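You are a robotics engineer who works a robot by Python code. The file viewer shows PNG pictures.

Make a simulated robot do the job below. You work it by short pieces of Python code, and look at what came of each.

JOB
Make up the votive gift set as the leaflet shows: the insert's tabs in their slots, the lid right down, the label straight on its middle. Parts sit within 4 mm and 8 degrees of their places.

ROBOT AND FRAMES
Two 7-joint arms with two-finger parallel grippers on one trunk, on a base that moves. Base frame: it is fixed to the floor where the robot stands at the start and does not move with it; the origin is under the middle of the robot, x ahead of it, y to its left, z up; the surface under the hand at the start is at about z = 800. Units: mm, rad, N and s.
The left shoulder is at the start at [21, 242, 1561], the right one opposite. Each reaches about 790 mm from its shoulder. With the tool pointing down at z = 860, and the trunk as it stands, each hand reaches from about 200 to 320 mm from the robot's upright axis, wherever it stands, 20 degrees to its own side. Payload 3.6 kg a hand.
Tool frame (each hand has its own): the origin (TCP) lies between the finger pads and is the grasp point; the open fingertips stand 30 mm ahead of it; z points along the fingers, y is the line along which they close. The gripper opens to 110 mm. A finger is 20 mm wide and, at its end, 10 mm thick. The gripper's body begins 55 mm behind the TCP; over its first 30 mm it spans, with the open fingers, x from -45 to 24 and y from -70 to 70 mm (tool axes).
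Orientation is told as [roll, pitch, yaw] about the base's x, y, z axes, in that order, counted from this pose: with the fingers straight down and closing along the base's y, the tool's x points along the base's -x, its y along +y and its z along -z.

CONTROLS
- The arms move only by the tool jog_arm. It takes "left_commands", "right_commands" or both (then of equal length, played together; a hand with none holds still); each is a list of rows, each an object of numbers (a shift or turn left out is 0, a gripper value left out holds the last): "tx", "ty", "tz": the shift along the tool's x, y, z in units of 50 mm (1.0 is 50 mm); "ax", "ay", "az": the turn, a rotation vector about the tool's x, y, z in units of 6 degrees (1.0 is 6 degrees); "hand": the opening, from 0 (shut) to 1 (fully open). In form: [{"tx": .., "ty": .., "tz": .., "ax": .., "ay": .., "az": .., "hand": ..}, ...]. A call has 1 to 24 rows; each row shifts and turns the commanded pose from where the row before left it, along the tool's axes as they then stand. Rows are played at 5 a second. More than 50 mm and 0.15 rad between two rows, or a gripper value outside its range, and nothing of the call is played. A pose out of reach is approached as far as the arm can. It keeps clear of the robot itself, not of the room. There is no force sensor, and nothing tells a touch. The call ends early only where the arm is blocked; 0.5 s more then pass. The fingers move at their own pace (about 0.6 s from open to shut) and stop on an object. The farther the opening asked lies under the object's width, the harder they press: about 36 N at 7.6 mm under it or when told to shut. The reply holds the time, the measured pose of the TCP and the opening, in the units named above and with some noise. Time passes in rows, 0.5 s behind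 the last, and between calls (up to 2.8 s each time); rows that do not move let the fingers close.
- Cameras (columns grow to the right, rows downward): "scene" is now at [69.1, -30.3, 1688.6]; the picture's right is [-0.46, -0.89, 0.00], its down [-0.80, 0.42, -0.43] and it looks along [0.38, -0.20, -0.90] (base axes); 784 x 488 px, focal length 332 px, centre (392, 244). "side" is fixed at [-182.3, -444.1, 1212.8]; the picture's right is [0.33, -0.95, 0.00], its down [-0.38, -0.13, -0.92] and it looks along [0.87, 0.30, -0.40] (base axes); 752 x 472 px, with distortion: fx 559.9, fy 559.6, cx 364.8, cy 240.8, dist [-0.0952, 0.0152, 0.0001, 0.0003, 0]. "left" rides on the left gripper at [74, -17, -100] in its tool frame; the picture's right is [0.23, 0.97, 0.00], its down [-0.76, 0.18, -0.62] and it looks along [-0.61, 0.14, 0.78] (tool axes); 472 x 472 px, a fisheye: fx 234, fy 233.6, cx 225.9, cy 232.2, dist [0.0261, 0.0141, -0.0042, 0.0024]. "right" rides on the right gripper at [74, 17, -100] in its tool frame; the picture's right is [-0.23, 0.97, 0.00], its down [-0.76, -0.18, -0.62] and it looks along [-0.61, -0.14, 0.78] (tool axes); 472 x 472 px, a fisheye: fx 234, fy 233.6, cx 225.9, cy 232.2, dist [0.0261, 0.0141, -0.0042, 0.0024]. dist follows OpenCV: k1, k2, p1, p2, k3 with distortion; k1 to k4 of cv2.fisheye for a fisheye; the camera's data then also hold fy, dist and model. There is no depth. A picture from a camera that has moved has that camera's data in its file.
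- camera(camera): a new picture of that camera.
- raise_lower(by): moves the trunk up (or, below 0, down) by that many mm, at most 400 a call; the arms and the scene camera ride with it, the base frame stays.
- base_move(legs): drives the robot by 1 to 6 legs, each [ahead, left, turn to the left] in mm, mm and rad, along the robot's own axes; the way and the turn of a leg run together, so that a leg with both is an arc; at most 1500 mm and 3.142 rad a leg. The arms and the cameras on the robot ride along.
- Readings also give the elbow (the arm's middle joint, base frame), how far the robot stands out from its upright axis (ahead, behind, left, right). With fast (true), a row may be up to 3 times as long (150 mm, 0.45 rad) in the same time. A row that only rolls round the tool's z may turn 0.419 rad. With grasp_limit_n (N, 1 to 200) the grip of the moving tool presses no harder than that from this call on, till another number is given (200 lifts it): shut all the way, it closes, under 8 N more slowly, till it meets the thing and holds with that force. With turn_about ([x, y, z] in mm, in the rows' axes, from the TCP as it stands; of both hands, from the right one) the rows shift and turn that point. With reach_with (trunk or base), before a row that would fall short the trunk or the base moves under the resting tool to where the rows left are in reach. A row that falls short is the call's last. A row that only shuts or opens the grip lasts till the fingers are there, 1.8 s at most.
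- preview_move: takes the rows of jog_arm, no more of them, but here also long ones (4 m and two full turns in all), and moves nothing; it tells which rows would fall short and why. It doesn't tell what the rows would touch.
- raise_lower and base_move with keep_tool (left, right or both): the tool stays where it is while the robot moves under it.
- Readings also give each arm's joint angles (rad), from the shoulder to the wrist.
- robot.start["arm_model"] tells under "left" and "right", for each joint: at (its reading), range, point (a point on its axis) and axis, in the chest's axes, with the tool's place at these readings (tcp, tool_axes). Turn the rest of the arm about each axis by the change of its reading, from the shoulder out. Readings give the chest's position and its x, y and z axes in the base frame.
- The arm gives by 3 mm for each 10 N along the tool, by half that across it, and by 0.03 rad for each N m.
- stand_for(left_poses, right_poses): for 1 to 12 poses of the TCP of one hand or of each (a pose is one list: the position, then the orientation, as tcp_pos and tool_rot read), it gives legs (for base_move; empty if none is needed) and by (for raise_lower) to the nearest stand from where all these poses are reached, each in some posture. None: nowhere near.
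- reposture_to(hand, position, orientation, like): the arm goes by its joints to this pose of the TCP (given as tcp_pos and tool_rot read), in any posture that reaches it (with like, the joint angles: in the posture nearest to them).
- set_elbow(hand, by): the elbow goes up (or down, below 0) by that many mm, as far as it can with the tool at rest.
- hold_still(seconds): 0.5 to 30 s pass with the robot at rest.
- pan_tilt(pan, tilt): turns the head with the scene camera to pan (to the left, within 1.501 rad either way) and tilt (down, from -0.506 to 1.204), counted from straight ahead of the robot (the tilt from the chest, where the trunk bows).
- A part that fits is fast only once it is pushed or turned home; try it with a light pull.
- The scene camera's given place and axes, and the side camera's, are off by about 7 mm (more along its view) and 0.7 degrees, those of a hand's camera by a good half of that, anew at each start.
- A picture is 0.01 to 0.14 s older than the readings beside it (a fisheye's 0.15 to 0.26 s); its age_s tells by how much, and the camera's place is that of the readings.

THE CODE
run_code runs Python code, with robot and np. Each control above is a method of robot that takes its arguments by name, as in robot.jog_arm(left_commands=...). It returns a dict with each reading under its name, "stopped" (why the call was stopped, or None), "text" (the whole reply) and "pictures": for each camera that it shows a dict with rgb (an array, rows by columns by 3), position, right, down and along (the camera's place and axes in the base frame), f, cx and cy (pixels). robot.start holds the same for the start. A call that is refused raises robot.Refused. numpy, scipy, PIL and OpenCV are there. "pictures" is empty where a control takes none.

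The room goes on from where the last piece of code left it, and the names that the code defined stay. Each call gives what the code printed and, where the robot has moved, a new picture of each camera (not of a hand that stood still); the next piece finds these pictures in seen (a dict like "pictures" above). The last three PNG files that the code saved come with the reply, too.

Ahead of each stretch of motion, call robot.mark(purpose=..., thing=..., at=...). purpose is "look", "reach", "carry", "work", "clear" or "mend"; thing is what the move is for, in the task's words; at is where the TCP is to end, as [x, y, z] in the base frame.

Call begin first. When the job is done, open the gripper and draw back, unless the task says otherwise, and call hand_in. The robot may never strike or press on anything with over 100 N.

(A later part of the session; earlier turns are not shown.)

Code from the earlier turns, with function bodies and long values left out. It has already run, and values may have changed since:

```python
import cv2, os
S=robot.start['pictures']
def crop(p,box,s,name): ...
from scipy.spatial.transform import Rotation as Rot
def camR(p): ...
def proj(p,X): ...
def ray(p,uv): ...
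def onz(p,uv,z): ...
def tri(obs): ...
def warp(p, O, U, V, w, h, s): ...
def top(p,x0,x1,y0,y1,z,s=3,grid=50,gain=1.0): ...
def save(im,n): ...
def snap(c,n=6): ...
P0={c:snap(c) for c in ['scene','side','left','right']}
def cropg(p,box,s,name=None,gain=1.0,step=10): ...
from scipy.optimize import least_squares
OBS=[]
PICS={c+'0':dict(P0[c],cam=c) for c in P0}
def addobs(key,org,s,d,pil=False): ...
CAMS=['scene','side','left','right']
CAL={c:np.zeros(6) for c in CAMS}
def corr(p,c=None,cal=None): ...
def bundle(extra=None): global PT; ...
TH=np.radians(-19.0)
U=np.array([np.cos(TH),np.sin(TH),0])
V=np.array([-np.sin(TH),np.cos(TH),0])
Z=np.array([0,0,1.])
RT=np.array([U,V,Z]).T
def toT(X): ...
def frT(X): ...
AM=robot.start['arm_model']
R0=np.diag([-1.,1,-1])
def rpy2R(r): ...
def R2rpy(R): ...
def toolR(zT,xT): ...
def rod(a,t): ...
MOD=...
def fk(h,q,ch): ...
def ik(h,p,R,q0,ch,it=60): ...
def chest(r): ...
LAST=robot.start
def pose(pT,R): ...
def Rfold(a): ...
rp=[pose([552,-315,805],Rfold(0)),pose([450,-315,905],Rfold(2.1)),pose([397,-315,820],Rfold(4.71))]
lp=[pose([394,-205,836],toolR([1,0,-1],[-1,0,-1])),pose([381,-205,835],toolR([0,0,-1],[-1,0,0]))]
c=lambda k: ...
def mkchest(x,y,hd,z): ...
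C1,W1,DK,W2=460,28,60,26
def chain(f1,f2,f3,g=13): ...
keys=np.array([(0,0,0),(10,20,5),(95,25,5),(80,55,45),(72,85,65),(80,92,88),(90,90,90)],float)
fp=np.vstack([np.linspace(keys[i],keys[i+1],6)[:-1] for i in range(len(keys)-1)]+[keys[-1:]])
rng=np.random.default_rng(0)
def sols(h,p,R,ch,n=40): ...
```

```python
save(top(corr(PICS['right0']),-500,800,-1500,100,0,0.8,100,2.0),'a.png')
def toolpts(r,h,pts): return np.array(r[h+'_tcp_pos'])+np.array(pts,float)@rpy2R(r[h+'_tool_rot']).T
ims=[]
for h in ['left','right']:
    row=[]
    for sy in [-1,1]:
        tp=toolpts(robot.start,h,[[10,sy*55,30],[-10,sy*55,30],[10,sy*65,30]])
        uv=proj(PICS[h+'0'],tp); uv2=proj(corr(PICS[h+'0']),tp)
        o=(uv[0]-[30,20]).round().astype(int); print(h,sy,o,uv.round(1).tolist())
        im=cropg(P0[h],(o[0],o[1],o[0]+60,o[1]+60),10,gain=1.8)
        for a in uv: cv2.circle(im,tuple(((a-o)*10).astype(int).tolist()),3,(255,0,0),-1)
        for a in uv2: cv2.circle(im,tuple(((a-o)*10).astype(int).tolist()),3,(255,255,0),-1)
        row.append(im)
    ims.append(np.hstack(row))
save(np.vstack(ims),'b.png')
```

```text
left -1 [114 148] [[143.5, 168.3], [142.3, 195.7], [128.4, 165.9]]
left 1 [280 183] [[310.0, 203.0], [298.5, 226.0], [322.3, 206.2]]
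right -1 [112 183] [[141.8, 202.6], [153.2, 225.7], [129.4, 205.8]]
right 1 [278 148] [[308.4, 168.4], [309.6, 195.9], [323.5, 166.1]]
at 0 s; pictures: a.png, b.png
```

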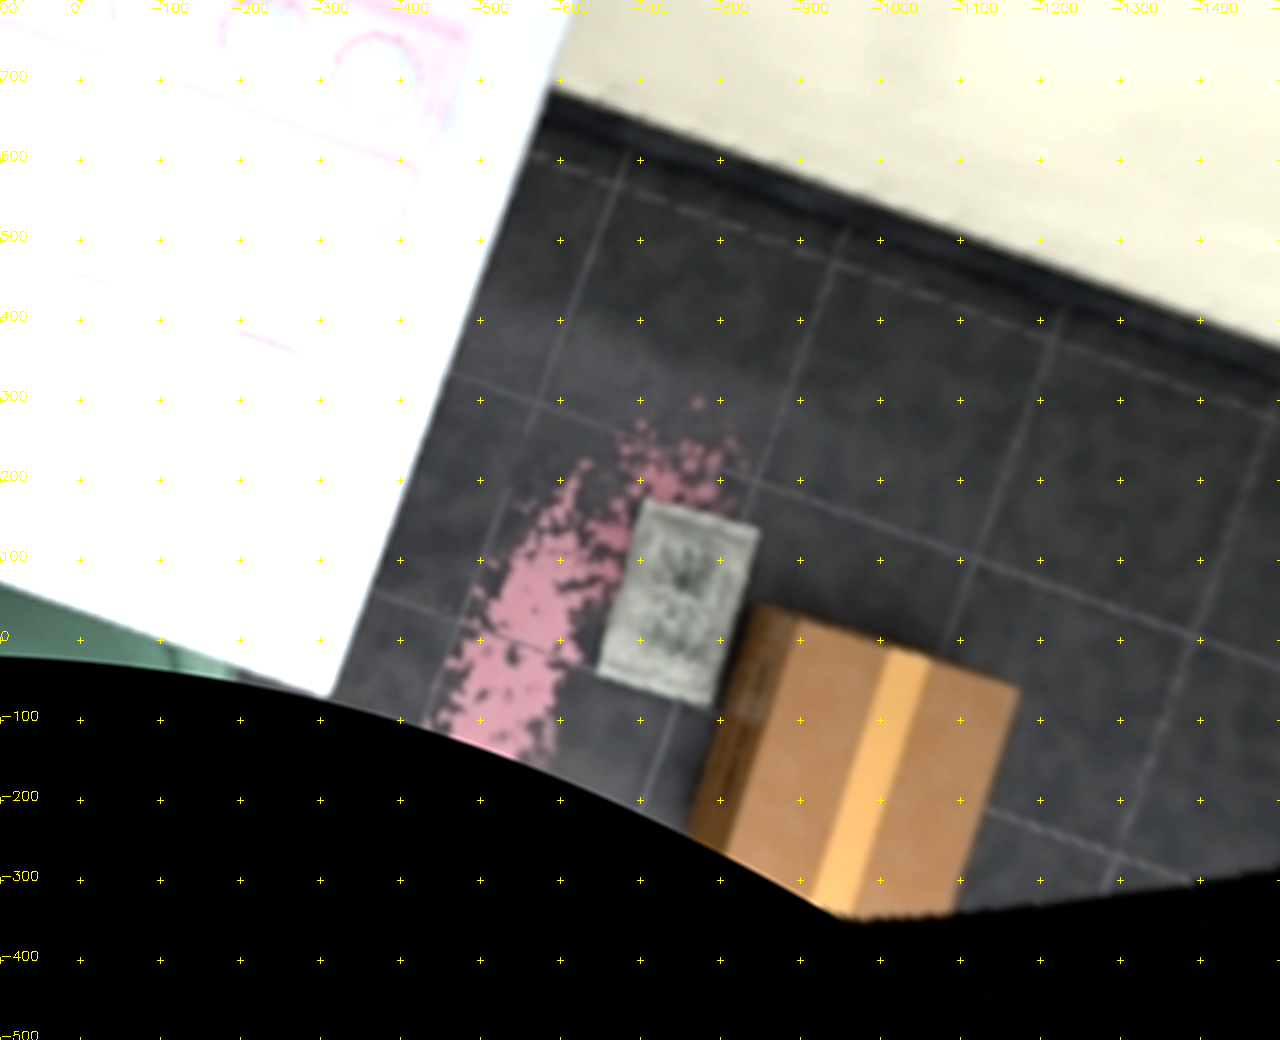

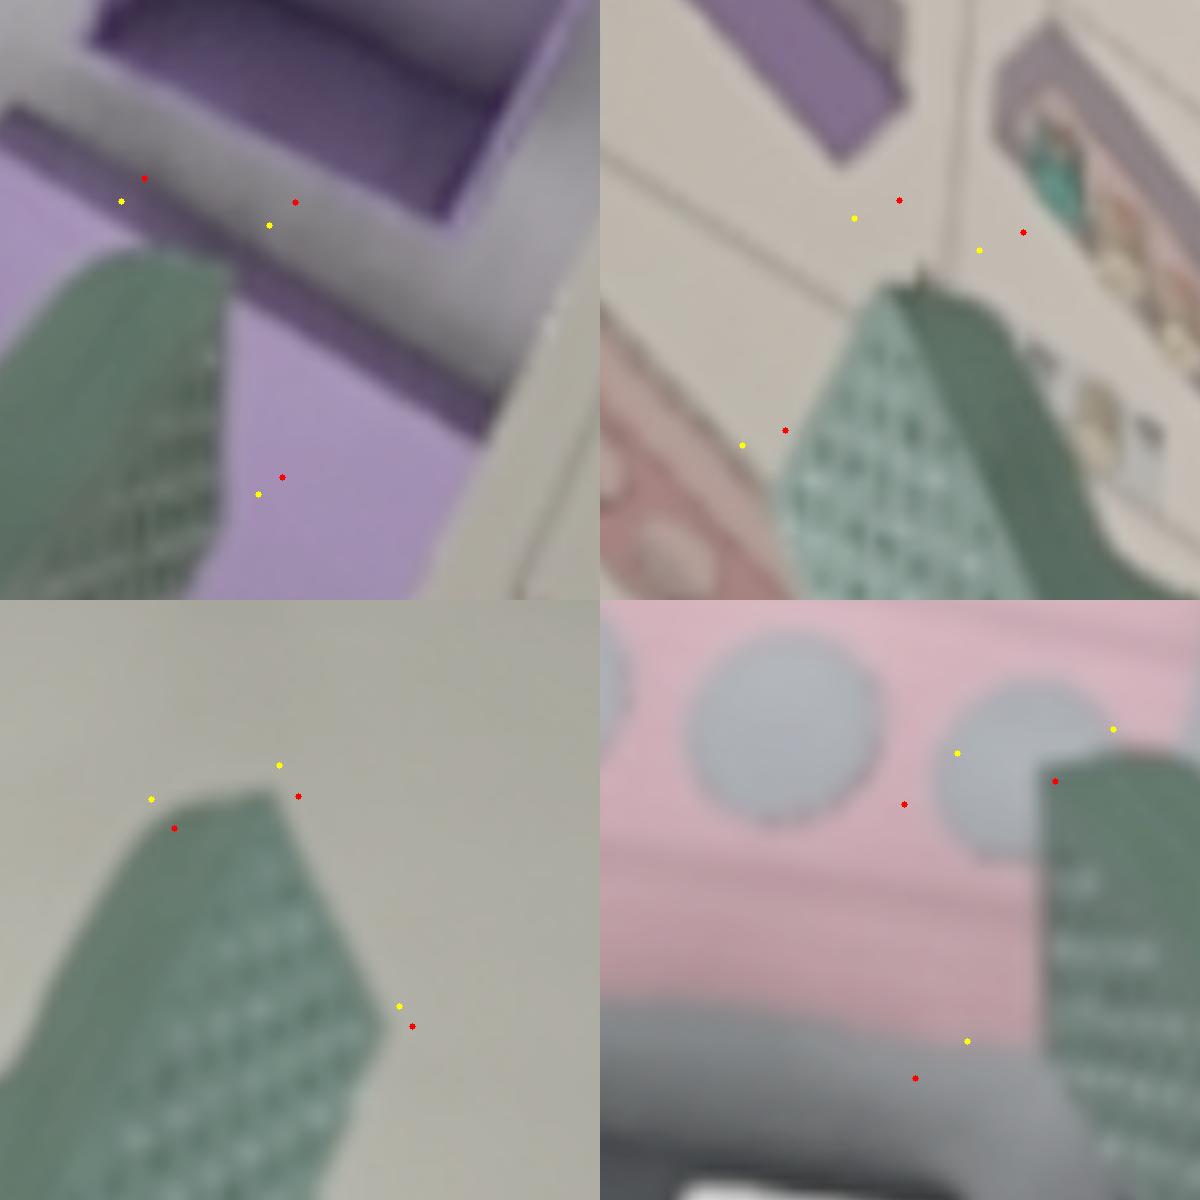

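```python
KN=[] # known 3D points: (key, X, uv, sigma)
def addkn(key,r,h,pt,uv,sg=0.6): KN.append((key,toolpts(r,h,[pt])[0],np.array(uv,float),sg))
def hand_from_cam(p,h):
    # tool pose from nominal camera pose
    Rc=HC[h][1]; R=camR(p).T@np.linalg.inv(Rc.T); U_,_,Vt=np.linalg.svd(R); R=U_@Vt
    return np.array(p['position'])-R@HC[h][0],R
HC={}
for h,sy in [('left',-17),('right',17)]:
    Rt=rpy2R(robot.start[h+'_tool_rot']); HC[h]=(Rt.T@(S[h]['position']-robot.start[h+'_tcp_pos']),camR(S[h])@Rt); print(HC[h])
def addtip(key,h,pt,uv,sg=0.6):
    p,R=hand_from_cam(PICS[key],h); KN.append((key,p+R@np.array(pt,float),np.array(uv,float),sg))
for pt,uv in [([10,-54.9,30],(137.5,174.5)),([-10,-54.9,30],(136.4,200.7)),([10,54.9,30],(308.5,211.2)),([-10,54.9,30],(297.5,232.5))]: addtip('left0','left',pt,uv)
for pt,uv in [([10,-55,30],(139.5,202)),([-10,-55,30],(150.8,225.8)),([10,55,30],(322,164.3)),([-10,55,30],(322.3,193.5))]: addtip('right0','right',pt,uv)
addkn('side0',robot.start,'right',[10,55,30],(400+157/6,976/6),0.8); addkn('side0',robot.start,'right',[10,-55,30],(400+872/6,1048/6),0.8)
addkn('side0',robot.start,'left',[10,55,30],(110+275/8,718/8),0.8); addkn('side0',robot.start,'left',[10,-55,30],(110+870/8,746/8),0.8)
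def bundle(extra=None,verbose=True):
    global PT
    names=sorted({n for _,n,_ in OBS if sum(1 for o in OBS if o[1]==n)>1})
    X0=[tri([(corr(PICS[k]),uv) for k,m,uv in OBS if m==n])[0] for n in names]
    x0=np.concatenate([np.concatenate([CAL[c] for c in CAMS]),np.ravel(X0)])
    by={k:[(names.index(n),uv) for kk,n,uv in OBS if kk==k and n in names] for k in PICS}
    def f(x,pr=False):
        X=x[24:].reshape(-1,3); r=[]
        for k,l in by.items():
            ci=CAMS.index(PICS[k]['cam']); q=corr(PICS[k],cal=x[6*ci:6*ci+6])
            if l:
                e=proj(q,X[[i for i,_ in l]])-np.array([u for _,u in l]); r.append((e/0.35).ravel())
                if pr: print(k,len(l),'rms',np.sqrt((e**2).mean()).round(2),'mean',e.mean(0).round(2),[(names[l[j][0]],e[j].round(1).tolist()) for j in range(len(l)) if np.abs(e[j]).max()>1.2])
            for kk,Xk,uv,sg in KN:
                if kk==k:
                    r.append((proj(q,Xk)-uv)/sg)
                    if pr: print('   known',(proj(q,Xk)-uv).round(1))
        for ci,c in enumerate(CAMS):
            sp,sa=(5,0.008) if ci<2 else (3,0.005)
            r.append(x[6*ci:6*ci+3]/(sp*np.array([1,1,2]))); r.append(x[6*ci+3:6*ci+6]/sa)
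        D=dict(zip(names,X))
        zs=np.array([D[n][2] for n in names if n[0] in 'ihs' and len(n)<=3]); r.append((zs-zs.mean())/0.2)
        if extra: r.append(np.array(extra(D)))
        return np.concatenate(r)
    s=least_squares(f,x0,loss='soft_l1',x_scale='jac')
    for ci,c in enumerate(CAMS): CAL[c]=s.x[6*ci:6*ci+6]
    PT=dict(zip(names,s.x[24:].reshape(-1,3)))
    f(s.x,verbose)
    for c in CAMS: print(c,CAL[c][:3].round(1),np.degrees(CAL[c][3:]).round(2))
bundle()
for n in PT: print(n,toT(PT[n]).round(1))
```

```text
(array([  73.3  ,  -17.7  , -100.018]), array([[ 0.228,  0.974,  0.001],
       [-0.762,  0.179, -0.622],
       [-0.606,  0.141,  0.783]]))
(array([ 73.535,  17.353, -99.944]), array([[-0.224,  0.975, -0.001],
       [-0.762, -0.176, -0.623],
       [-0.608, -0.139,  0.782]]))
scene0 28 rms 0.47 mean [-0.01 -0.09] [('TFR', [-0.5, -3.0])]
side0 30 rms 0.15 mean [-0.    0.01] []
   known [ 1.1 -0.1]
   known [-1.2 -0.5]
   known [0.3 0. ]
   known [-1.1 -0.1]
left0 25 rms 0.29 mean [-0.02 -0.04] [('TFR', [-0.0, -1.4])]
   known [ 0.1 -0.6]
   known [0.4 1. ]
   known [ 0.2 -1.4]
   known [-0.7  0.5]
right0 25 rms 0.23 mean [0.03 0.02] []
   known [-0.4 -0.9]
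   known [0.8 0.5]
   known [-0.2 -0.4]
   known [-0.2  0.5]
scene [1.1 0.8 6.3] [0.12 0.66 0.39]
side [ 1.5 -0.4 -0.1] [-0.11 -0.38 -0.3 ]
left [ 3.1 -5.   3.8] [-0.11 -0.23 -0.38]
right [-3.3 -0.6 13.6] [0.09 0.02 0.01]
LFR [657.6 -24.7 826.5]
LNL [594.1 202.1 819.9]
LNR [570.9 -15.2 822.3]
TFR [ 788.4 -282.   799.4]
b0FR [525.8   7.  798.4]
b0NL [318.9  88.2 797.8]
b0NR [318.5   7.9 799. ]
bFL [523.6  83.1 856.1]
bFR [525.2   6.  855. ]
bNL [318.6  86.5 854.3]
bNR [318.5   6.5 855.2]
cA [593.9 301.6 838.6]
d0NL [602.6 -57.8 801.9]
d0NR [ 600.5 -173.2  801.3]
h1 [513.6 -71.4 801.1]
h2 [ 513.4 -119.5  801.1]
h3 [ 512.8 -167.1  801.1]
h4 [ 512.6 -215.   801.1]
iFL [569.3 -44.5 801.1]
iFR [ 567.2 -244.   801.1]
iNL [387.5 -42.1 801.1]
iNR [ 386.  -242.   801.1]
lFL [638.9 -90.7 875.6]
lFR [ 638.  -141.7  874.8]
lNL [568. -89. 874.]
lNR [ 567.5 -140.2  873.6]
leafTR [ 477.3  103.7 1063.1]
s1 [399.4 -77.2 801.1]
s2 [ 399.  -141.9  801.2]
s3 [ 398.4 -206.9  801.2]
tF [ 648.6 -234.3  841. ]
tN [322.  -77.4 839.8]
at 0 s; pictures: none, as the robot has not moved
```

```python
from scipy.spatial.transform import Slerp
CMD={}
def meas(r,h): return np.array(r[h+'_tcp_pos'],float),rpy2R(r[h+'_tool_rot'])
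def upd(r,sync=()):
    global LAST
    LAST=r
    for h in sync: CMD[h]=meas(r,h)
    return r
def show(r=None):
    r=r or LAST
    print('t',r['time_s'],'stopped',r['stopped'],'base',r['robot x, y, heading'],'chest',r['chest position'])
    for h in ['left','right']:
        p,R=meas(r,h); s=''
        if h in CMD: s=' err %s rot %s'%(toT(p-CMD[h][0]).round(1),np.degrees(toT(Rot.from_matrix(R@CMD[h][1].T).as_rotvec())).round(1))
        print(h,toT(p).round(1),'z',toT(R[:,2]).round(3),'x',toT(R[:,0]).round(3),'gap',r[h+'_finger_gap'],s,'\n    q',r[h+'_joint angles'],'elbow',toT(r[h+'_elbow']).round(0))
robot.mark(purpose='reach',thing='the insert',at=[310,-250,850])
r=upd(robot.base_move(legs=[[-84.6,-219.6,0.14]]),['left','right']); print(r['text'][:200]); show()
r=upd(robot.raise_lower(by=-200,keep_tool='both'),['left','right']); show(); print(r['text'])
```

```text
time_s: 3.4
left_tcp_pos: [337.8, -155.3, 1140.5]
left_tool_rot: [0.0, 0.003, 0.146]
left_finger_gap: 109.6
left_joint angles: [0.494, -0.133, -0.667, 1.304, 0.988, -2.211, 1.477]
left_elbow: [88.8, -
t 3.4 stopped None base [-64.8, -213.3, 0.145] chest [-68.7, -217.0, 1561.3]
left [ 370.   -36.9 1140.5] z [-0.003 -0.001 -1.   ] x [-0.888 -0.46   0.003] gap 109.6  err [0. 0. 0.] rot [0. 0. 0.] 
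    q [0.494, -0.133, -0.667, 1.304, 0.988, -2.211, 1.477] elbow [  88.   18. 1302.]
right [ 487.1 -409.9 1096.7] z [-0.002 -0.001 -1.   ] x [-0.889 -0.457  0.002] gap 110.0  err [0. 0. 0.] rot [0. 0. 0.] 
    q [0.096, 0.079, 0.375, 1.665, 2.386, 2.231, 1.972] elbow [ 203. -441. 1256.]
t 4.6 stopped None base [-64.8, -213.0, 0.143] chest [-66.8, -217.6, 1524.5]
left [ 369.1  -36.9 1141.9] z [-0.001 -0.    -1.   ] x [-0.888 -0.46   0.001] gap 109.6  err [0. 0. 0.] rot [0. 0. 0.] 
    q [0.485, -0.176, -0.595, 1.401, 1.07, -2.429, 1.581] elbow [  93.   11. 1270.]
right [ 487.  -411.5 1097.5] z [-0.002 -0.001 -1.   ] x [-0.889 -0.457  0.002] gap 110.0  err [0. 0. 0.] rot [0. 0. 0.] 
    q [0.086, 0.166, 0.307, 1.77, 2.346, 2.435, 1.929] elbow [ 211. -463. 1223.]
time_s: 4.6
left_tcp_pos: [337.0, -155.1, 1141.9]
left_tool_rot: [0.0, 0.001, 0.146]
left_finger_gap: 109.6
left_joint angles: [0.485, -0.176, -0.595, 1.401, 1.07, -2.429, 1.581]
left_elbow: [91.0, -20.1, 1269.6]
left hand out of reach, approached as far as the arm can: row 1
right_tcp_pos: [326.5, -547.6, 1097.5]
right_tool_rot: [0.0, 0.002, 0.143]
right_finger_gap: 110.0
right_joint angles: [0.086, 0.166, 0.307, 1.77, 2.346, 2.435, 1.929]
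right_elbow: [48.9, -506.0, 1223.4]
trunk travel left (down, up): [-638.0, 125.0]
robot x, y, heading: [-64.8, -213.0, 0.143]
stands out: [462.0, 311.0, 303.0, 453.0]
chest position: [-66.8, -217.6, 1524.5]
chest axes: [[0.9896, 0.1435, -0.0039], [-0.1435, 0.9897, 0.0002], [0.0039, 0.0004, 1.0]]
head pan, tilt: [-0.48, 1.122]
at 5 s; pictures: scene, right, left, side
```

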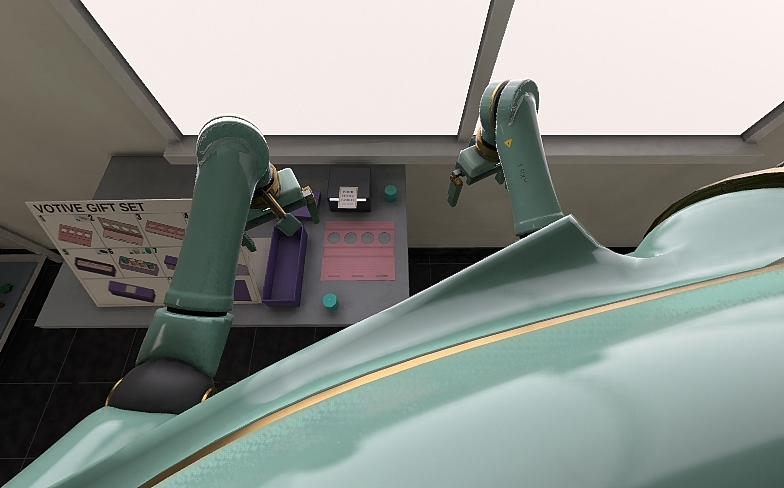

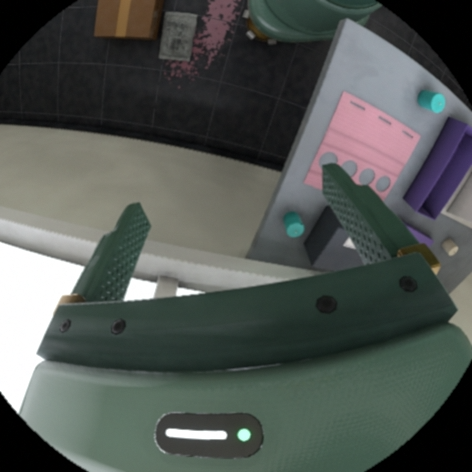

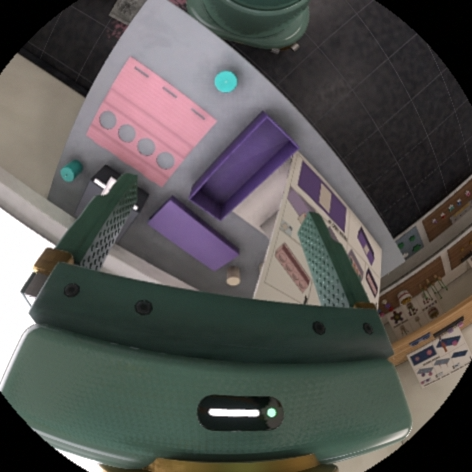

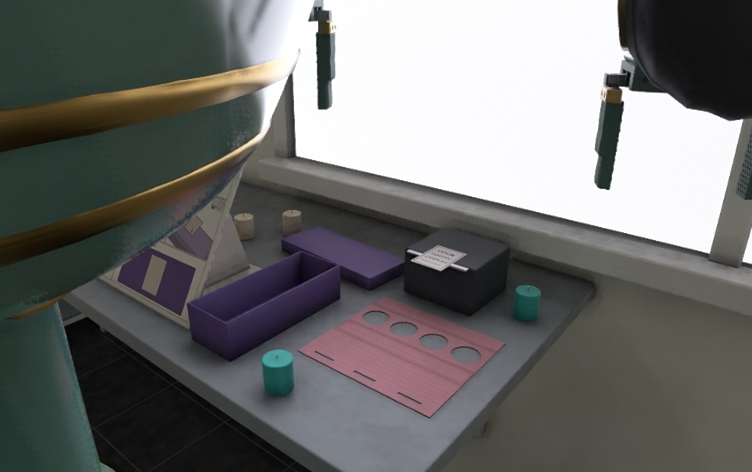

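```python
for c_ in CAMS: PICS[c_+'1']=dict(snap(c_),cam=c_)
q=corr(PICS['side1']); ax=np.array(LAST['chest position'])[:2]
for uv in [(310,5),(300,50),(285,90),(262,140),(235,190),(190,238),(130,272),(60,302),(75,380),(100,460)]:
    d=ray(q,uv); o=q['position']; t=((ax-o[:2])@d[:2])/(d[:2]@d[:2]); X=o+t*d
    print(uv,'r',np.linalg.norm(X[:2]-ax).round(0),'z rel chest',(X[2]-LAST['chest position'][2]).round(0), 'az',np.degrees(np.arctan2(*(X[:2]-ax)[::-1])-0.143).round(0))
def bend(h,q): return np.degrees(np.arccos(0.25+0.75*np.cos(q[5])))
for z in [1170,1220]:
  ch=mkchest(-66.8,-217.6,0.143,z)
  for name,p,R in [('vert',[381,-205,832],toolR([0,0,-1],[-1,0,0])),('t30',[400,-205,833],toolR([.5,0,-.866],[-1,0,0])),('box',[420,46,900],toolR([0,0,-1],[0,-1,0]))]:
    print(z,name)
    out=[]
    for q3 in [-1.6,-1.2,-.8,-.4]:
        q0=np.array(LAST['left_joint angles']); q0[2]=q3
        qq,e=ik('left',frT(p),R,q0,ch); print('  ',qq.round(2),round(e,1),toT(fk('left',qq,ch)[2][3]).round(0),bend('left',qq).round())
```

```text
(310, 5) r 159.0 z rel chest -312.0 az -73.0
(300, 50) r 155.0 z rel chest -327.0 az -72.0
(285, 90) r 149.0 z rel chest -341.0 az -71.0
(262, 140) r 140.0 z rel chest -361.0 az -68.0
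(235, 190) r 128.0 z rel chest -382.0 az -65.0
(190, 238) r 107.0 z rel chest -406.0 az -60.0
(130, 272) r 80.0 z rel chest -422.0 az -53.0
(60, 302) r 49.0 z rel chest -433.0 az -46.0
(75, 380) r 47.0 z rel chest -475.0 az -45.0
(100, 460) r 48.0 z rel chest -527.0 az -46.0
1170 vert
   [ 0.72 -0.38 -1.04  1.19  1.33 -2.34  1.55] 0.0 [152. -36. 968.] 106.0
   [ 0.71 -0.38 -1.02  1.19  1.31 -2.36  1.54] 0.8 [150. -39. 967.] 106.0
   [ 0.7  -0.38 -1.02  1.19  1.31 -2.36  1.54] 1.4 [150. -39. 966.] 106.0
   [ 0.7  -0.38 -1.02  1.19  1.31 -2.36  1.54] 1.8 [150. -39. 966.] 106.0
1170 t30
   [ 0.76 -0.15 -1.36  1.54  0.87 -1.83  1.56] 0.0 [139.  28. 954.] 87.0
   [ 0.67 -0.17 -1.27  1.54  0.79 -1.86  1.47] 0.0 [124.  13. 938.] 88.0
   [ 0.57 -0.21 -1.18  1.54  0.7  -1.88  1.38] 0.0 [108.  -6. 924.] 89.0
   [ 0.48 -0.25 -1.09  1.54  0.6  -1.89  1.27] 0.0 [ 93. -27. 914.] 89.0
1170 box
   [ 0.83 -0.1  -0.51  1.29  1.62 -2.84  2.97] 0.1 [153.  68. 980.] 118.0
   [ 0.73 -0.38 -0.06  1.29  1.01 -2.84  2.59] 20.6 [159. -10. 975.] 118.0
   [ 0.73 -0.38 -0.06  1.29  1.01 -2.84  2.59] 20.7 [159. -10. 975.] 118.0
   [ 0.73 -0.38 -0.06  1.29  1.01 -2.84  2.59] 20.8 [159. -10. 975.] 118.0
1220 vert
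   [ 0.73 -0.35 -1.15  1.07  1.23 -2.07  1.4 ] 0.0 [ 151.  -30. 1016.] 96.0
   [ 0.67 -0.37 -1.07  1.07  1.15 -2.11  1.37] 0.0 [ 143.  -41. 1009.] 98.0
   [ 0.65 -0.38 -1.04  1.07  1.12 -2.13  1.36] 1.4 [ 140.  -44. 1007.] 98.0
   [ 0.65 -0.38 -1.03  1.07  1.11 -2.13  1.35] 3.1 [ 139.  -45. 1006.] 98.0
1220 t30
   [ 0.74 -0.14 -1.45  1.42  0.76 -1.63  1.52] 0.0 [133.  28. 998.] 78.0
   [ 0.65 -0.16 -1.35  1.42  0.69 -1.66  1.43] 0.0 [117.  15. 982.] 80.0
   [ 0.55 -0.18 -1.24  1.42  0.6  -1.68  1.33] 0.0 [101.  -2. 968.] 80.0
   [ 0.45 -0.22 -1.13  1.42  0.49 -1.69  1.22] 0.0 [ 83. -24. 957.] 81.0
1220 box
   [ 0.73 -0.15 -0.43  1.23  1.21 -2.54  2.61] 0.0 [ 142.   46. 1010.] 112.0
   [ 0.71 -0.22 -0.33  1.23  1.09 -2.56  2.54] 0.0 [ 143.   27. 1008.] 112.0
   [ 0.69 -0.29 -0.23  1.23  0.96 -2.56  2.46] 0.0 [ 145.    9. 1008.] 112.0
   [ 0.67 -0.35 -0.14  1.23  0.83 -2.54  2.38] 0.0 [ 147.   -8. 1010.] 112.0
at 5 s; pictures: none, as the robot has not moved
```

```python
def rowof(a,b,hand=None):
    t=a[1].T@(b[0]-a[0])/50; w=np.degrees(Rot.from_matrix(a[1].T@b[1]).as_rotvec())/6
    d=dict(tx=float(t[0]),ty=float(t[1]),tz=float(t[2]),ax=float(w[0]),ay=float(w[1]),az=float(w[2]))
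    if hand is not None: d['hand']=float(np.clip(hand,0,1))
    return d
def PT_(pT,R): return (frT(pT),R)
def prev(h,poses,dz=0,start=None):
    a=start or CMD[h]; rows=[]
    for b in poses:
        b=(b[0]+[0,0,dz],b[1]); rows.append(rowof(a,b)); a=b
    r=robot.preview_move(**{h+'_commands':rows}); return r['text']
def tilt(a,yaw=0):
    a=np.radians(a); R=toolR([np.sin(a),0,-np.cos(a)],[-np.cos(a),0,-np.sin(a)])
    return Rot.from_euler('z',np.radians(yaw)).as_matrix()@R
def tip(pT,R): return (frT(pT)-30*R[:,2],R)
dz=1524-1168
for ps in [[tip([415,-142,880],tilt(30)),tip([415,-142,807],tilt(30)),tip([415,-204,807],tilt(30)),tip([381,-204,802],tilt(0))],
           [tip([415,-142,880],tilt(45)),tip([415,-142,809],tilt(45)),tip([415,-204,809],tilt(45)),tip([381,-204,802],tilt(0))]]:
    print(prev('left',ps,dz)); print()
```

```text
every row is in reach

every row is in reach
at 5 s; pictures: scene, side
```

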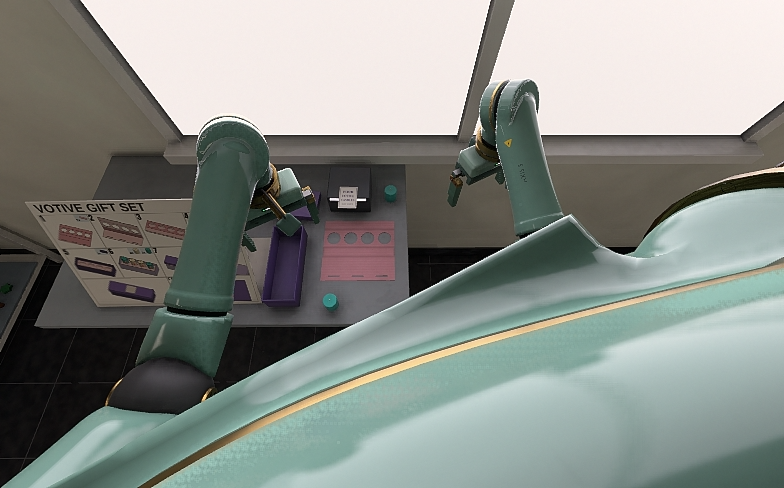

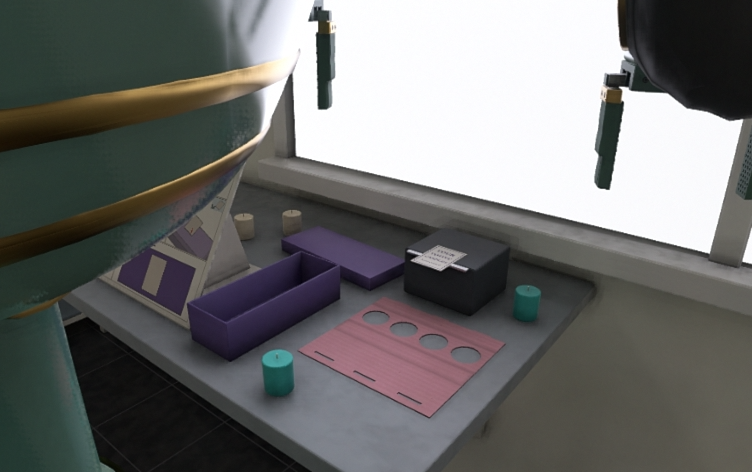

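```python
def topT(p,u0,u1,v0,v1,z,s=4,grid=0,gamma=1.0):
    im=warp(p,frT([u1,v1,z]),-V,-U,v1-v0,u1-u0,s)
    if gamma!=1: im=np.clip(255*(im/255.)**(1/gamma),0,255).astype(np.uint8)
    if grid:
        for x in range(int(np.ceil(u0/grid))*grid,int(u1)+1,grid):
            for y in range(int(np.ceil(v0/grid))*grid,int(v1)+1,grid):
                cv2.drawMarker(im,(int(round((v1-y)*s)),int(round((u1-x)*s))),(255,255,0),cv2.MARKER_CROSS,5,1)
            cv2.putText(im,str(x),(0,int((u1-x)*s)+4),0,0.4,(255,255,0),1)
        for y in range(int(np.ceil(v0/grid))*grid,int(v1)+1,grid):
            cv2.putText(im,str(y),(int((v1-y)*s)-14,12),0,0.4,(255,255,0),1)
    return im
from scipy import ndimage as ndi
def pinkness(im):
    f=im.astype(float); return (f[...,0]-f[...,1])/(f.sum(-1)/3+5)
def autoholes(key,names=('h1','h2','h3','h4','s1','s2','s3'),add=True,off=np.zeros(3),suffix=''):
    q=corr(PICS[key]); out={}
    for n in names:
        c0=toT(PT[n])+off; hu,hv=(25,24) if n[0]=='h' else (6,23); s=4
        im=topT(q,c0[0]-hu,c0[0]+hu,c0[1]-hv,c0[1]+hv,c0[2],s); pk=pinkness(im)
        hi=np.median(np.concatenate([pk[0],pk[-1],pk[:,0],pk[:,-1]]))
        if hi<0.12: continue
        if n[0]=='h':
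            lo=np.median(pk[80:120,76:116]); m=pk<(hi+lo)/2
        else:
            g=im[...,0].astype(float); m=g<(np.median(g)+np.percentile(g,3))/2
        lab,k=ndi.label(m)
        if k==0: continue
        ar=ndi.sum(m,lab,range(1,k+1)); m=lab==1+np.argmax(ar); yy,xx=np.nonzero(m)
        if yy.min()==0 or xx.min()==0 or yy.max()==m.shape[0]-1 or xx.max()==m.shape[1]-1: continue
        X=np.array([c0[0]+hu-yy.mean()/s,c0[1]+hv-xx.mean()/s,c0[2]]); out[n]=X
        print(key,n,X.round(1),'size',(np.ptp(yy)+1)/s,(np.ptp(xx)+1)/s)
        if add:
            OBS[:]=[o for o in OBS if not(o[0]==key and o[1]==n+suffix)]; OBS.append((key,n+suffix,proj(q,frT(X))))
    return out
for k in ['left0','left1','right0','side0','scene0','scene1']: autoholes(k,('h1','h2','h3','h4') if k!='right0' else ('h2','h3','h4'))
autoholes('left1',('s1','s2','s3')); autoholes('right1',('h1','h2','s1','s2','s3'))
bundle()
for n in PT:
    if n[0] in 'ihs': print(n,toT(PT[n]).round(1))
save(topT(corr(PICS['left1']),370,585,-300,-25,801.5,5,20),'a.png')
save(topT(corr(PICS['side0']),370,585,-300,-25,801.5,5,20,1.3),'b.png')
```

```text
left0 h1 [513.7 -71.7 801.1] size 35.75 36.0
left0 h2 [ 513.3 -119.6  801.1] size 36.25 36.0
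left0 h3 [ 512.8 -167.3  801.1] size 35.5 35.25
left0 h4 [ 512.4 -215.   801.1] size 35.5 35.25
left1 h1 [513.8 -72.9 801.1] size 36.25 36.75
left1 h2 [ 513.5 -120.6  801.1] size 36.25 36.5
left1 h3 [ 513.  -168.2  801.1] size 36.0 36.5
left1 h4 [ 512.6 -215.9  801.1] size 36.25 36.25
right0 h2 [ 513.2 -119.8  801.1] size 36.75 36.5
right0 h3 [ 512.7 -167.5  801.1] size 36.25 36.5
right0 h4 [ 512.3 -215.3  801.1] size 36.0 36.25
side0 h1 [512.5 -71.6 801.1] size 35.5 35.75
side0 h2 [ 512.3 -119.4  801.1] size 35.75 36.25
side0 h3 [ 511.9 -167.4  801.1] size 35.75 36.25
side0 h4 [ 511.8 -215.3  801.1] size 36.0 36.25
scene0 h1 [513.2 -70.7 801.1] size 35.75 36.5
scene0 h2 [ 512.9 -118.6  801.1] size 35.25 36.5
scene0 h3 [ 512.4 -166.4  801.1] size 35.25 36.5
scene0 h4 [ 512.2 -214.4  801.1] size 35.5 35.75
scene1 h1 [513.3 -71.3 801.1] size 35.75 36.25
scene1 h2 [ 512.9 -119.2  801.1] size 35.5 36.5
scene1 h3 [ 512.3 -166.9  801.1] size 35.25 36.75
scene1 h4 [ 512.  -214.9  801.1] size 35.25 36.5
left1 s1 [400.1 -76.5 801.1] size 5.5 29.25
left1 s2 [ 399.4 -143.2  801.2] size 5.25 30.75
left1 s3 [ 398.6 -207.6  801.2] size 5.0 31.5
right1 h1 [511.8 -73.4 801.1] size 34.25 33.25
right1 s1 [397.1 -75.8 801.1] size 5.75 30.75
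right1 s2 [ 396.6 -142.2  801.2] size 5.5 31.75
right1 s3 [ 396.  -207.6  801.2] size 5.25 31.75
scene0 28 rms 0.48 mean [-0.05 -0.09] [('TFR', [-0.6, -3.1])]
side0 30 rms 0.17 mean [-0.    0.01] []
   known [ 0.9 -0.1]
   known [-1.6 -0.3]
   known [-0.1 -0.3]
   known [-1.4 -0.3]
left0 25 rms 0.29 mean [-0.09 -0.02] [('TFR', [-0.0, -1.4])]
   known [ 0.1 -0.7]
   known [0.4 0.8]
   known [ 0.  -1.5]
   known [-0.9  0.4]
right0 25 rms 0.24 mean [ 0.05 -0.05] []
   known [-0.3 -0.7]
   known [1.  0.7]
   known [-0.3 -0.4]
   known [-0.2  0.5]
scene1 4 rms 0.15 mean [0.2  0.02] []
left1 7 rms 0.27 mean [ 0.25 -0.07] []
right1 4 rms 0.57 mean [-0.28  0.62] []
scene [-0.   2.2  6. ] [0.26 0.75 0.44]
side [ 0.3 -0.1 -0.6] [-0.09 -0.22 -0.36]
left [ 3.3 -5.2  3.7] [-0.23 -0.27 -0.41]
right [-2.9 -1.  13.4] [-0.08 -0.17  0.08]
h1 [514.5 -72.  800.4]
h2 [ 514.3 -119.8  800.4]
h3 [ 513.8 -167.7  800.4]
h4 [ 513.5 -215.6  800.4]
iFL [570.7 -44.9 800.4]
iFR [ 568.6 -244.7  800.5]
iNL [388.5 -42.3 800.4]
iNR [ 386.8 -242.4  800.4]
s1 [400.4 -77.2 800.5]
s2 [ 399.8 -142.3  800.5]
s3 [ 399.1 -207.3  800.6]
at 5 s; pictures: a.png, b.png
```

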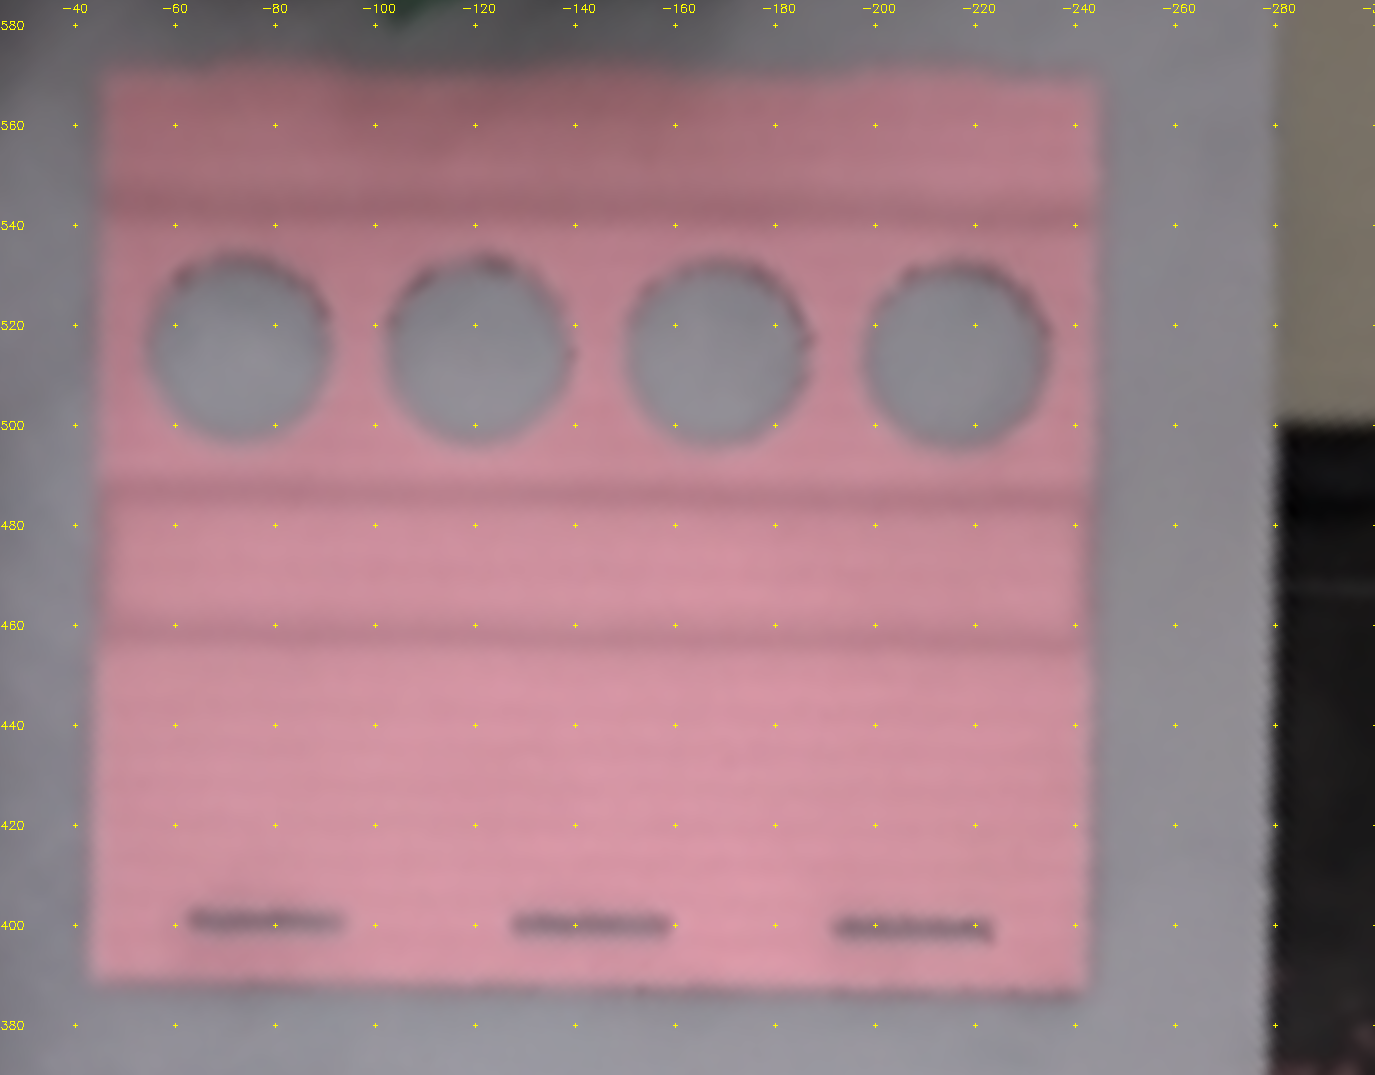

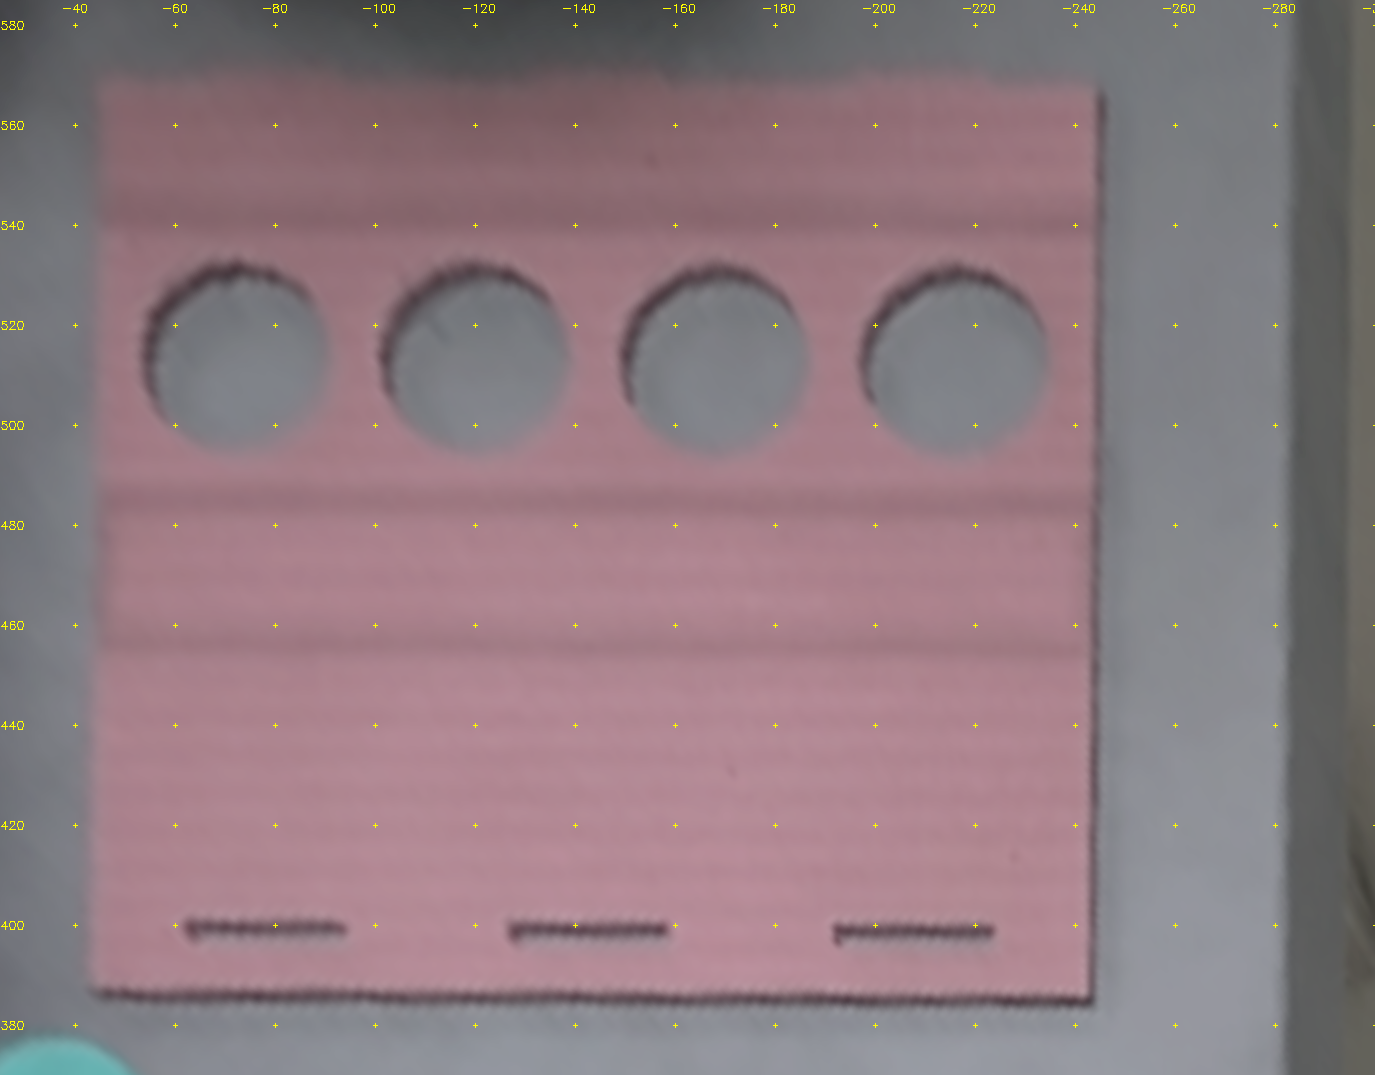

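```python
ch=chest(LAST); dz=356
pR=frT([556,-385,840+dz]); RR=Rfold(0)
q0=np.array(LAST['right_joint angles'])
for q3 in [-1.0,-0.5,0,0.5]:
    qq,e=ik('right',pR,RR,[0.5,0.6,q3,1.0,-1.2-q3*0.9,1.5,2.5],ch)
    print(qq.round(2),round(e,2),toT(fk('right',qq,ch)[2][3]).round(0))
    if q3==-0.5: like=qq
for t in np.linspace(0,1,9):
    P,R,pts,_=fk('right',q0+(like-q0)*t,ch); print(toT(P).round(0),toT(R[:,2]).round(2),toT(pts[5]).round(0))
```

```text
[ 0.4   1.04 -0.91  1.02 -0.49  1.55  2.04] 0.0 [ 329. -624. 1368.]
[ 0.21  0.92 -0.45  1.02 -0.85  1.59  2.2 ] 0.0 [ 305. -616. 1335.]
[ 0.15  0.75 -0.07  1.02 -1.26  1.72  2.31] 0.07 [ 287. -593. 1301.]
[ 0.16  0.58  0.23  1.02 -1.66  1.91  2.33] 0.0 [ 278. -560. 1276.]
[ 488. -411. 1097.] [ 0.  0. -1.] [ 488. -411. 1287.]
[ 521. -505. 1112.] [ 0.1  -0.52 -0.85] [ 502. -407. 1274.]
[ 551. -576. 1176.] [ 0.19 -0.88 -0.43] [ 514. -409. 1259.]
[ 575. -599. 1267.] [ 0.26 -0.96  0.13] [ 525. -417. 1243.]
[ 589. -568. 1349.] [ 0.29 -0.71  0.65] [ 534. -433. 1227.]
[ 592. -497. 1392.] [ 0.26 -0.21  0.94] [ 542. -457. 1212.]
[ 584. -418. 1374.] [0.19 0.37 0.91] [ 548. -489. 1201.]
[ 571. -371. 1300.] [0.09 0.83 0.55] [ 553. -529. 1195.]
[ 556. -385. 1196.] [ 0.  1. -0.] [ 556. -575. 1196.]
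at 5 s; pictures: none, as the robot has not moved
```

```python
def interp(wps,v=200.,w=0.6,ease=True,nmin=2):
    # wps: list of (p,R); returns poses per row, smooth speed profile (mm/s, rad/s)
    seg=[max(np.linalg.norm(b[0]-a[0])/v,np.linalg.norm(Rot.from_matrix(a[1].T@b[1]).as_rotvec())/w,1e-6) for a,b in zip(wps[:-1],wps[1:])]
    T=np.concatenate([[0],np.cumsum(seg)]); n=max(nmin,int(np.ceil(T[-1]/0.2+(1 if ease else 0))))
    wt=np.ones(n)
    if ease and n>=3: wt[0]=wt[-1]=0.5
    ts=np.minimum(np.cumsum(wt)/wt.sum()*T[-1],T[-1])
    return sample(wps,T,ts)
def sample(wps,T,ts):
    sl=Slerp(T,Rot.from_matrix([x[1] for x in wps])); P=np.array([x[0] for x in wps])
    return [(np.array([np.interp(t,T,P[:,k]) for k in range(3)]),sl(t).as_matrix()) for t in ts]
def blend(wps,r=30):
    # round the corners of a path
    out=[wps[0]]
    for a,b,c in zip(wps[:-2],wps[1:-1],wps[2:]):
        la=np.linalg.norm(b[0]-a[0]); lc=np.linalg.norm(c[0]-b[0])
        fa=min(0.45,r/max(la,1e-6)); fc=min(0.45,r/max(lc,1e-6))
        A=sample([a,b],[0,1],[1-fa])[0]; C=sample([b,c],[0,1],[fc])[0]
        for t in np.linspace(0,1,6):
            p=sample([A,b],[0,1],[t])[0]; q=sample([b,C],[0,1],[t])[0]; out.append(sample([p,q],[0,1],[t])[0])
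    return out+[wps[-1]]
def play(paths,hands=None,**kw):
    # paths: {hand:[poses]}, hands: {hand: gap mm or list of gaps}
    hands=hands or {}; n=max(len(p) for p in paths.values()); rows={}
    for h,ps in paths.items():
        ps=list(ps)+[ps[-1]]*(n-len(ps)); paths[h]=ps; g=hands.get(h)
        gs=[g]*n if not isinstance(g,(list,np.ndarray)) else list(g)+[g[-1]]*(n-len(g))
        a=CMD[h]; rows[h]=[]
        for b,gg in zip(ps,gs): rows[h].append(rowof(a,b,None if gg is None else gg/110)); a=b
    for i in range(0,n,24):
        r=robot.jog_arm(**{h+'_commands':rows[h][i:i+24] for h in rows},**kw); upd(r)
        for h in rows: CMD[h]=paths[h][min(i+24,n)-1]
        odd=[l for l in r['text'].split('\n') if ':' not in l or not l.split(':')[0].strip() in r]
        if r['stopped'] or odd:
            print('!!',r['stopped'],odd)
            if r['stopped'] or any('reach' in l or 'block' in l for l in odd): break
    return r
def go(h,wps,gap=None,v=200,w=0.6,r=30,**kw):
    wps=[CMD[h]]+list(wps)
    if len(wps)>2 and r: wps=blend(wps,r)
    return play({h:interp(wps,v,w)},{h:gap},**kw)
robot.mark(purpose='reach',thing="the insert's tab wall",at=frT([556,-315,801]).round().tolist())
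try:
    r=upd(robot.reposture_to(hand='right',position=pR.tolist(),orientation=R2rpy(RR).tolist(),like=like.tolist()),['right']); show()
except robot.Refused as e: print('refused',e)
```

```text
t 8.5 stopped None base [-64.8, -213.0, 0.143] chest [-66.2, -218.1, 1523.6]
left [ 369.2  -36.8 1141.5] z [ 0.  0. -1.] x [-0.89  -0.455  0.   ] gap 109.6  err [ 0.1  0.1 -0.4] rot [ 0.  -0.1 -0.3] 
    q [0.485, -0.18, -0.592, 1.407, 1.075, -2.442, 1.587] elbow [  89.    9. 1265.]
right [ 557.9 -384.7 1195. ] z [-0.001  1.     0.   ] x [-1.    -0.001  0.002] gap 110.0  err [0. 0. 0.] rot [0. 0. 0.] 
    q [0.225, 0.932, -0.49, 1.023, -0.813, 1.583, 2.19] elbow [ 308. -619. 1337.]
at 9 s; pictures: scene, right, side
```

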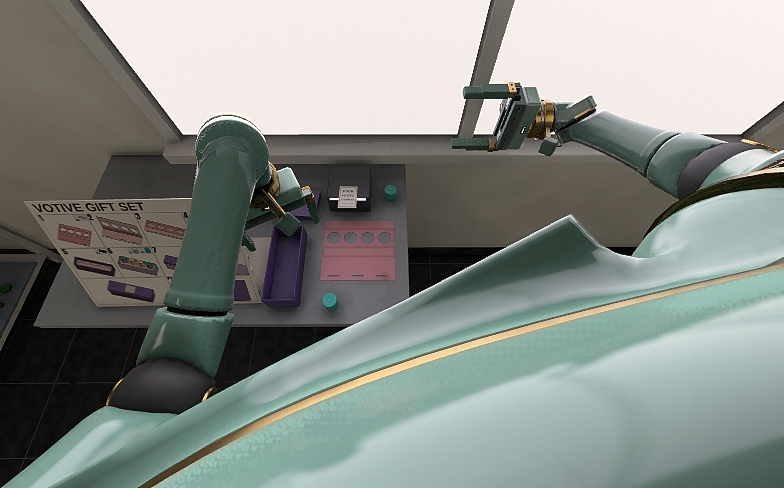

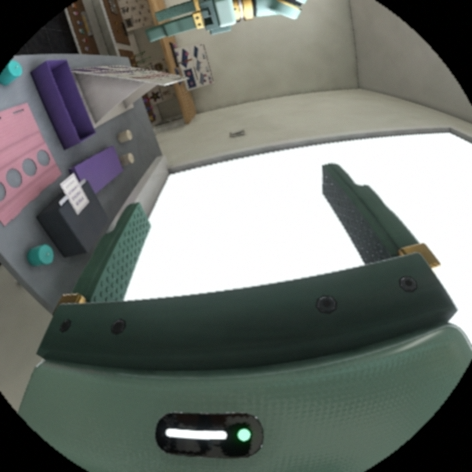

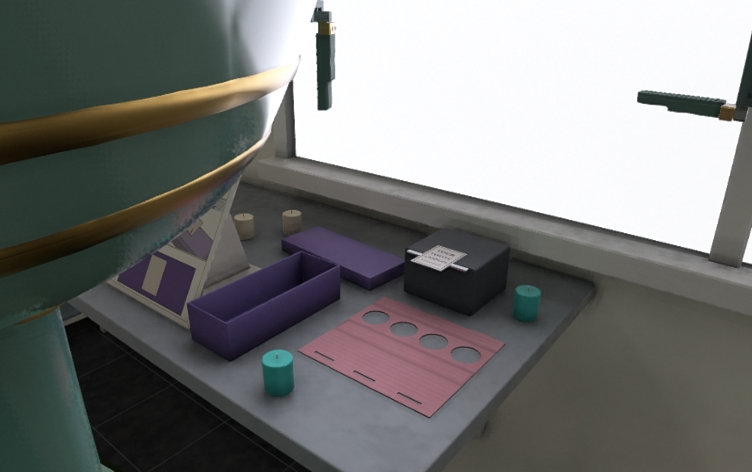

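```python
PICS['right2']=dict(snap('right'),cam='right')
C1,W1,DK=458,28,56.5
def chain(f1,f2,f3,g=14):
    a1,a2,a3=np.radians([f1,f1+f2,f1+f2+f3])
    u=C1+W1*np.cos(a1)+DK*np.cos(a2)+g*np.cos(a3); z=801+W1*np.sin(a1)+DK*np.sin(a2)+g*np.sin(a3)
    return frT([u,-315,z]),Rfold(a3)
keys=np.array([(0,0,0),(10,20,5),(50,22,3),(95,22,3),(75,55,45),(62,85,65),(72,92,92),(90,90,90)],float)
fp=np.vstack([np.linspace(keys[i],keys[i+1],4)[:-1] for i in range(len(keys)-1)]+[keys[-1:]])
t1=prev('right',[chain(*f) for f in fp],dz); print(t1)
if 'every row' in t1:
    robot.mark(purpose='reach',thing="the insert's base",at=tip([414,-142,807],tilt(38))[0].round().tolist())
    tl=tip([414,-142,895+dz],tilt(38))
    ps=interp([CMD['left'],tl],200,0.6)
    play({'left':ps,'right':[CMD['right']]},{'left':55,'right':24}); show()
    PICS['left2']=dict(snap('left'),cam='left')
    r=upd(robot.raise_lower(by=-dz),['left','right']); show()
```

```text
every row is in reach
t 10.7 stopped None base [-64.8, -213.0, 0.145] chest [-66.7, -219.1, 1524.5]
left [ 397.1 -143.1 1272.1] z [ 0.616  0.004 -0.788] x [-0.788 -0.001 -0.616] gap 55.1  err [ 1.6 -1.1 -2.5] rot [ 0.1 -0.   0.2] 
    q [0.555, -0.113, -1.004, 1.871, 0.761, -2.096, 1.333] elbow [  96.   22. 1273.]
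right [ 556.2 -385.  1195.1] z [-0.001  1.     0.   ] x [-1.    -0.001  0.004] gap 24.4  err [-1.7 -0.3  0.1] rot [-0.   0.1  0. ] 
    q [0.229, 0.932, -0.494, 1.019, -0.813, 1.587, 2.189] elbow [ 307. -619. 1336.]
t 15.6 stopped None base [-64.8, -213.0, 0.143] chest [-10.9, -209.1, 1169.5]
left [ 396.3 -141.6  917.9] z [ 0.612  0.004 -0.791] x [-0.791  0.    -0.612] gap 55.1  err [0. 0. 0.] rot [0. 0. 0.] 
    q [0.562, -0.154, -1.051, 2.023, 0.709, -2.269, 1.403] elbow [117.  16. 892.]
right [ 556.4 -385.   840.5] z [-0.001  1.     0.   ] x [-1.    -0.001  0.004] gap 24.4  err [0. 0. 0.] rot [0. 0. 0.] 
    q [0.213, 1.141, -0.639, 1.25, -0.471, 1.482, 2.019] elbow [ 338. -638. 1022.]
at 16 s; pictures: scene, right, left, side
```

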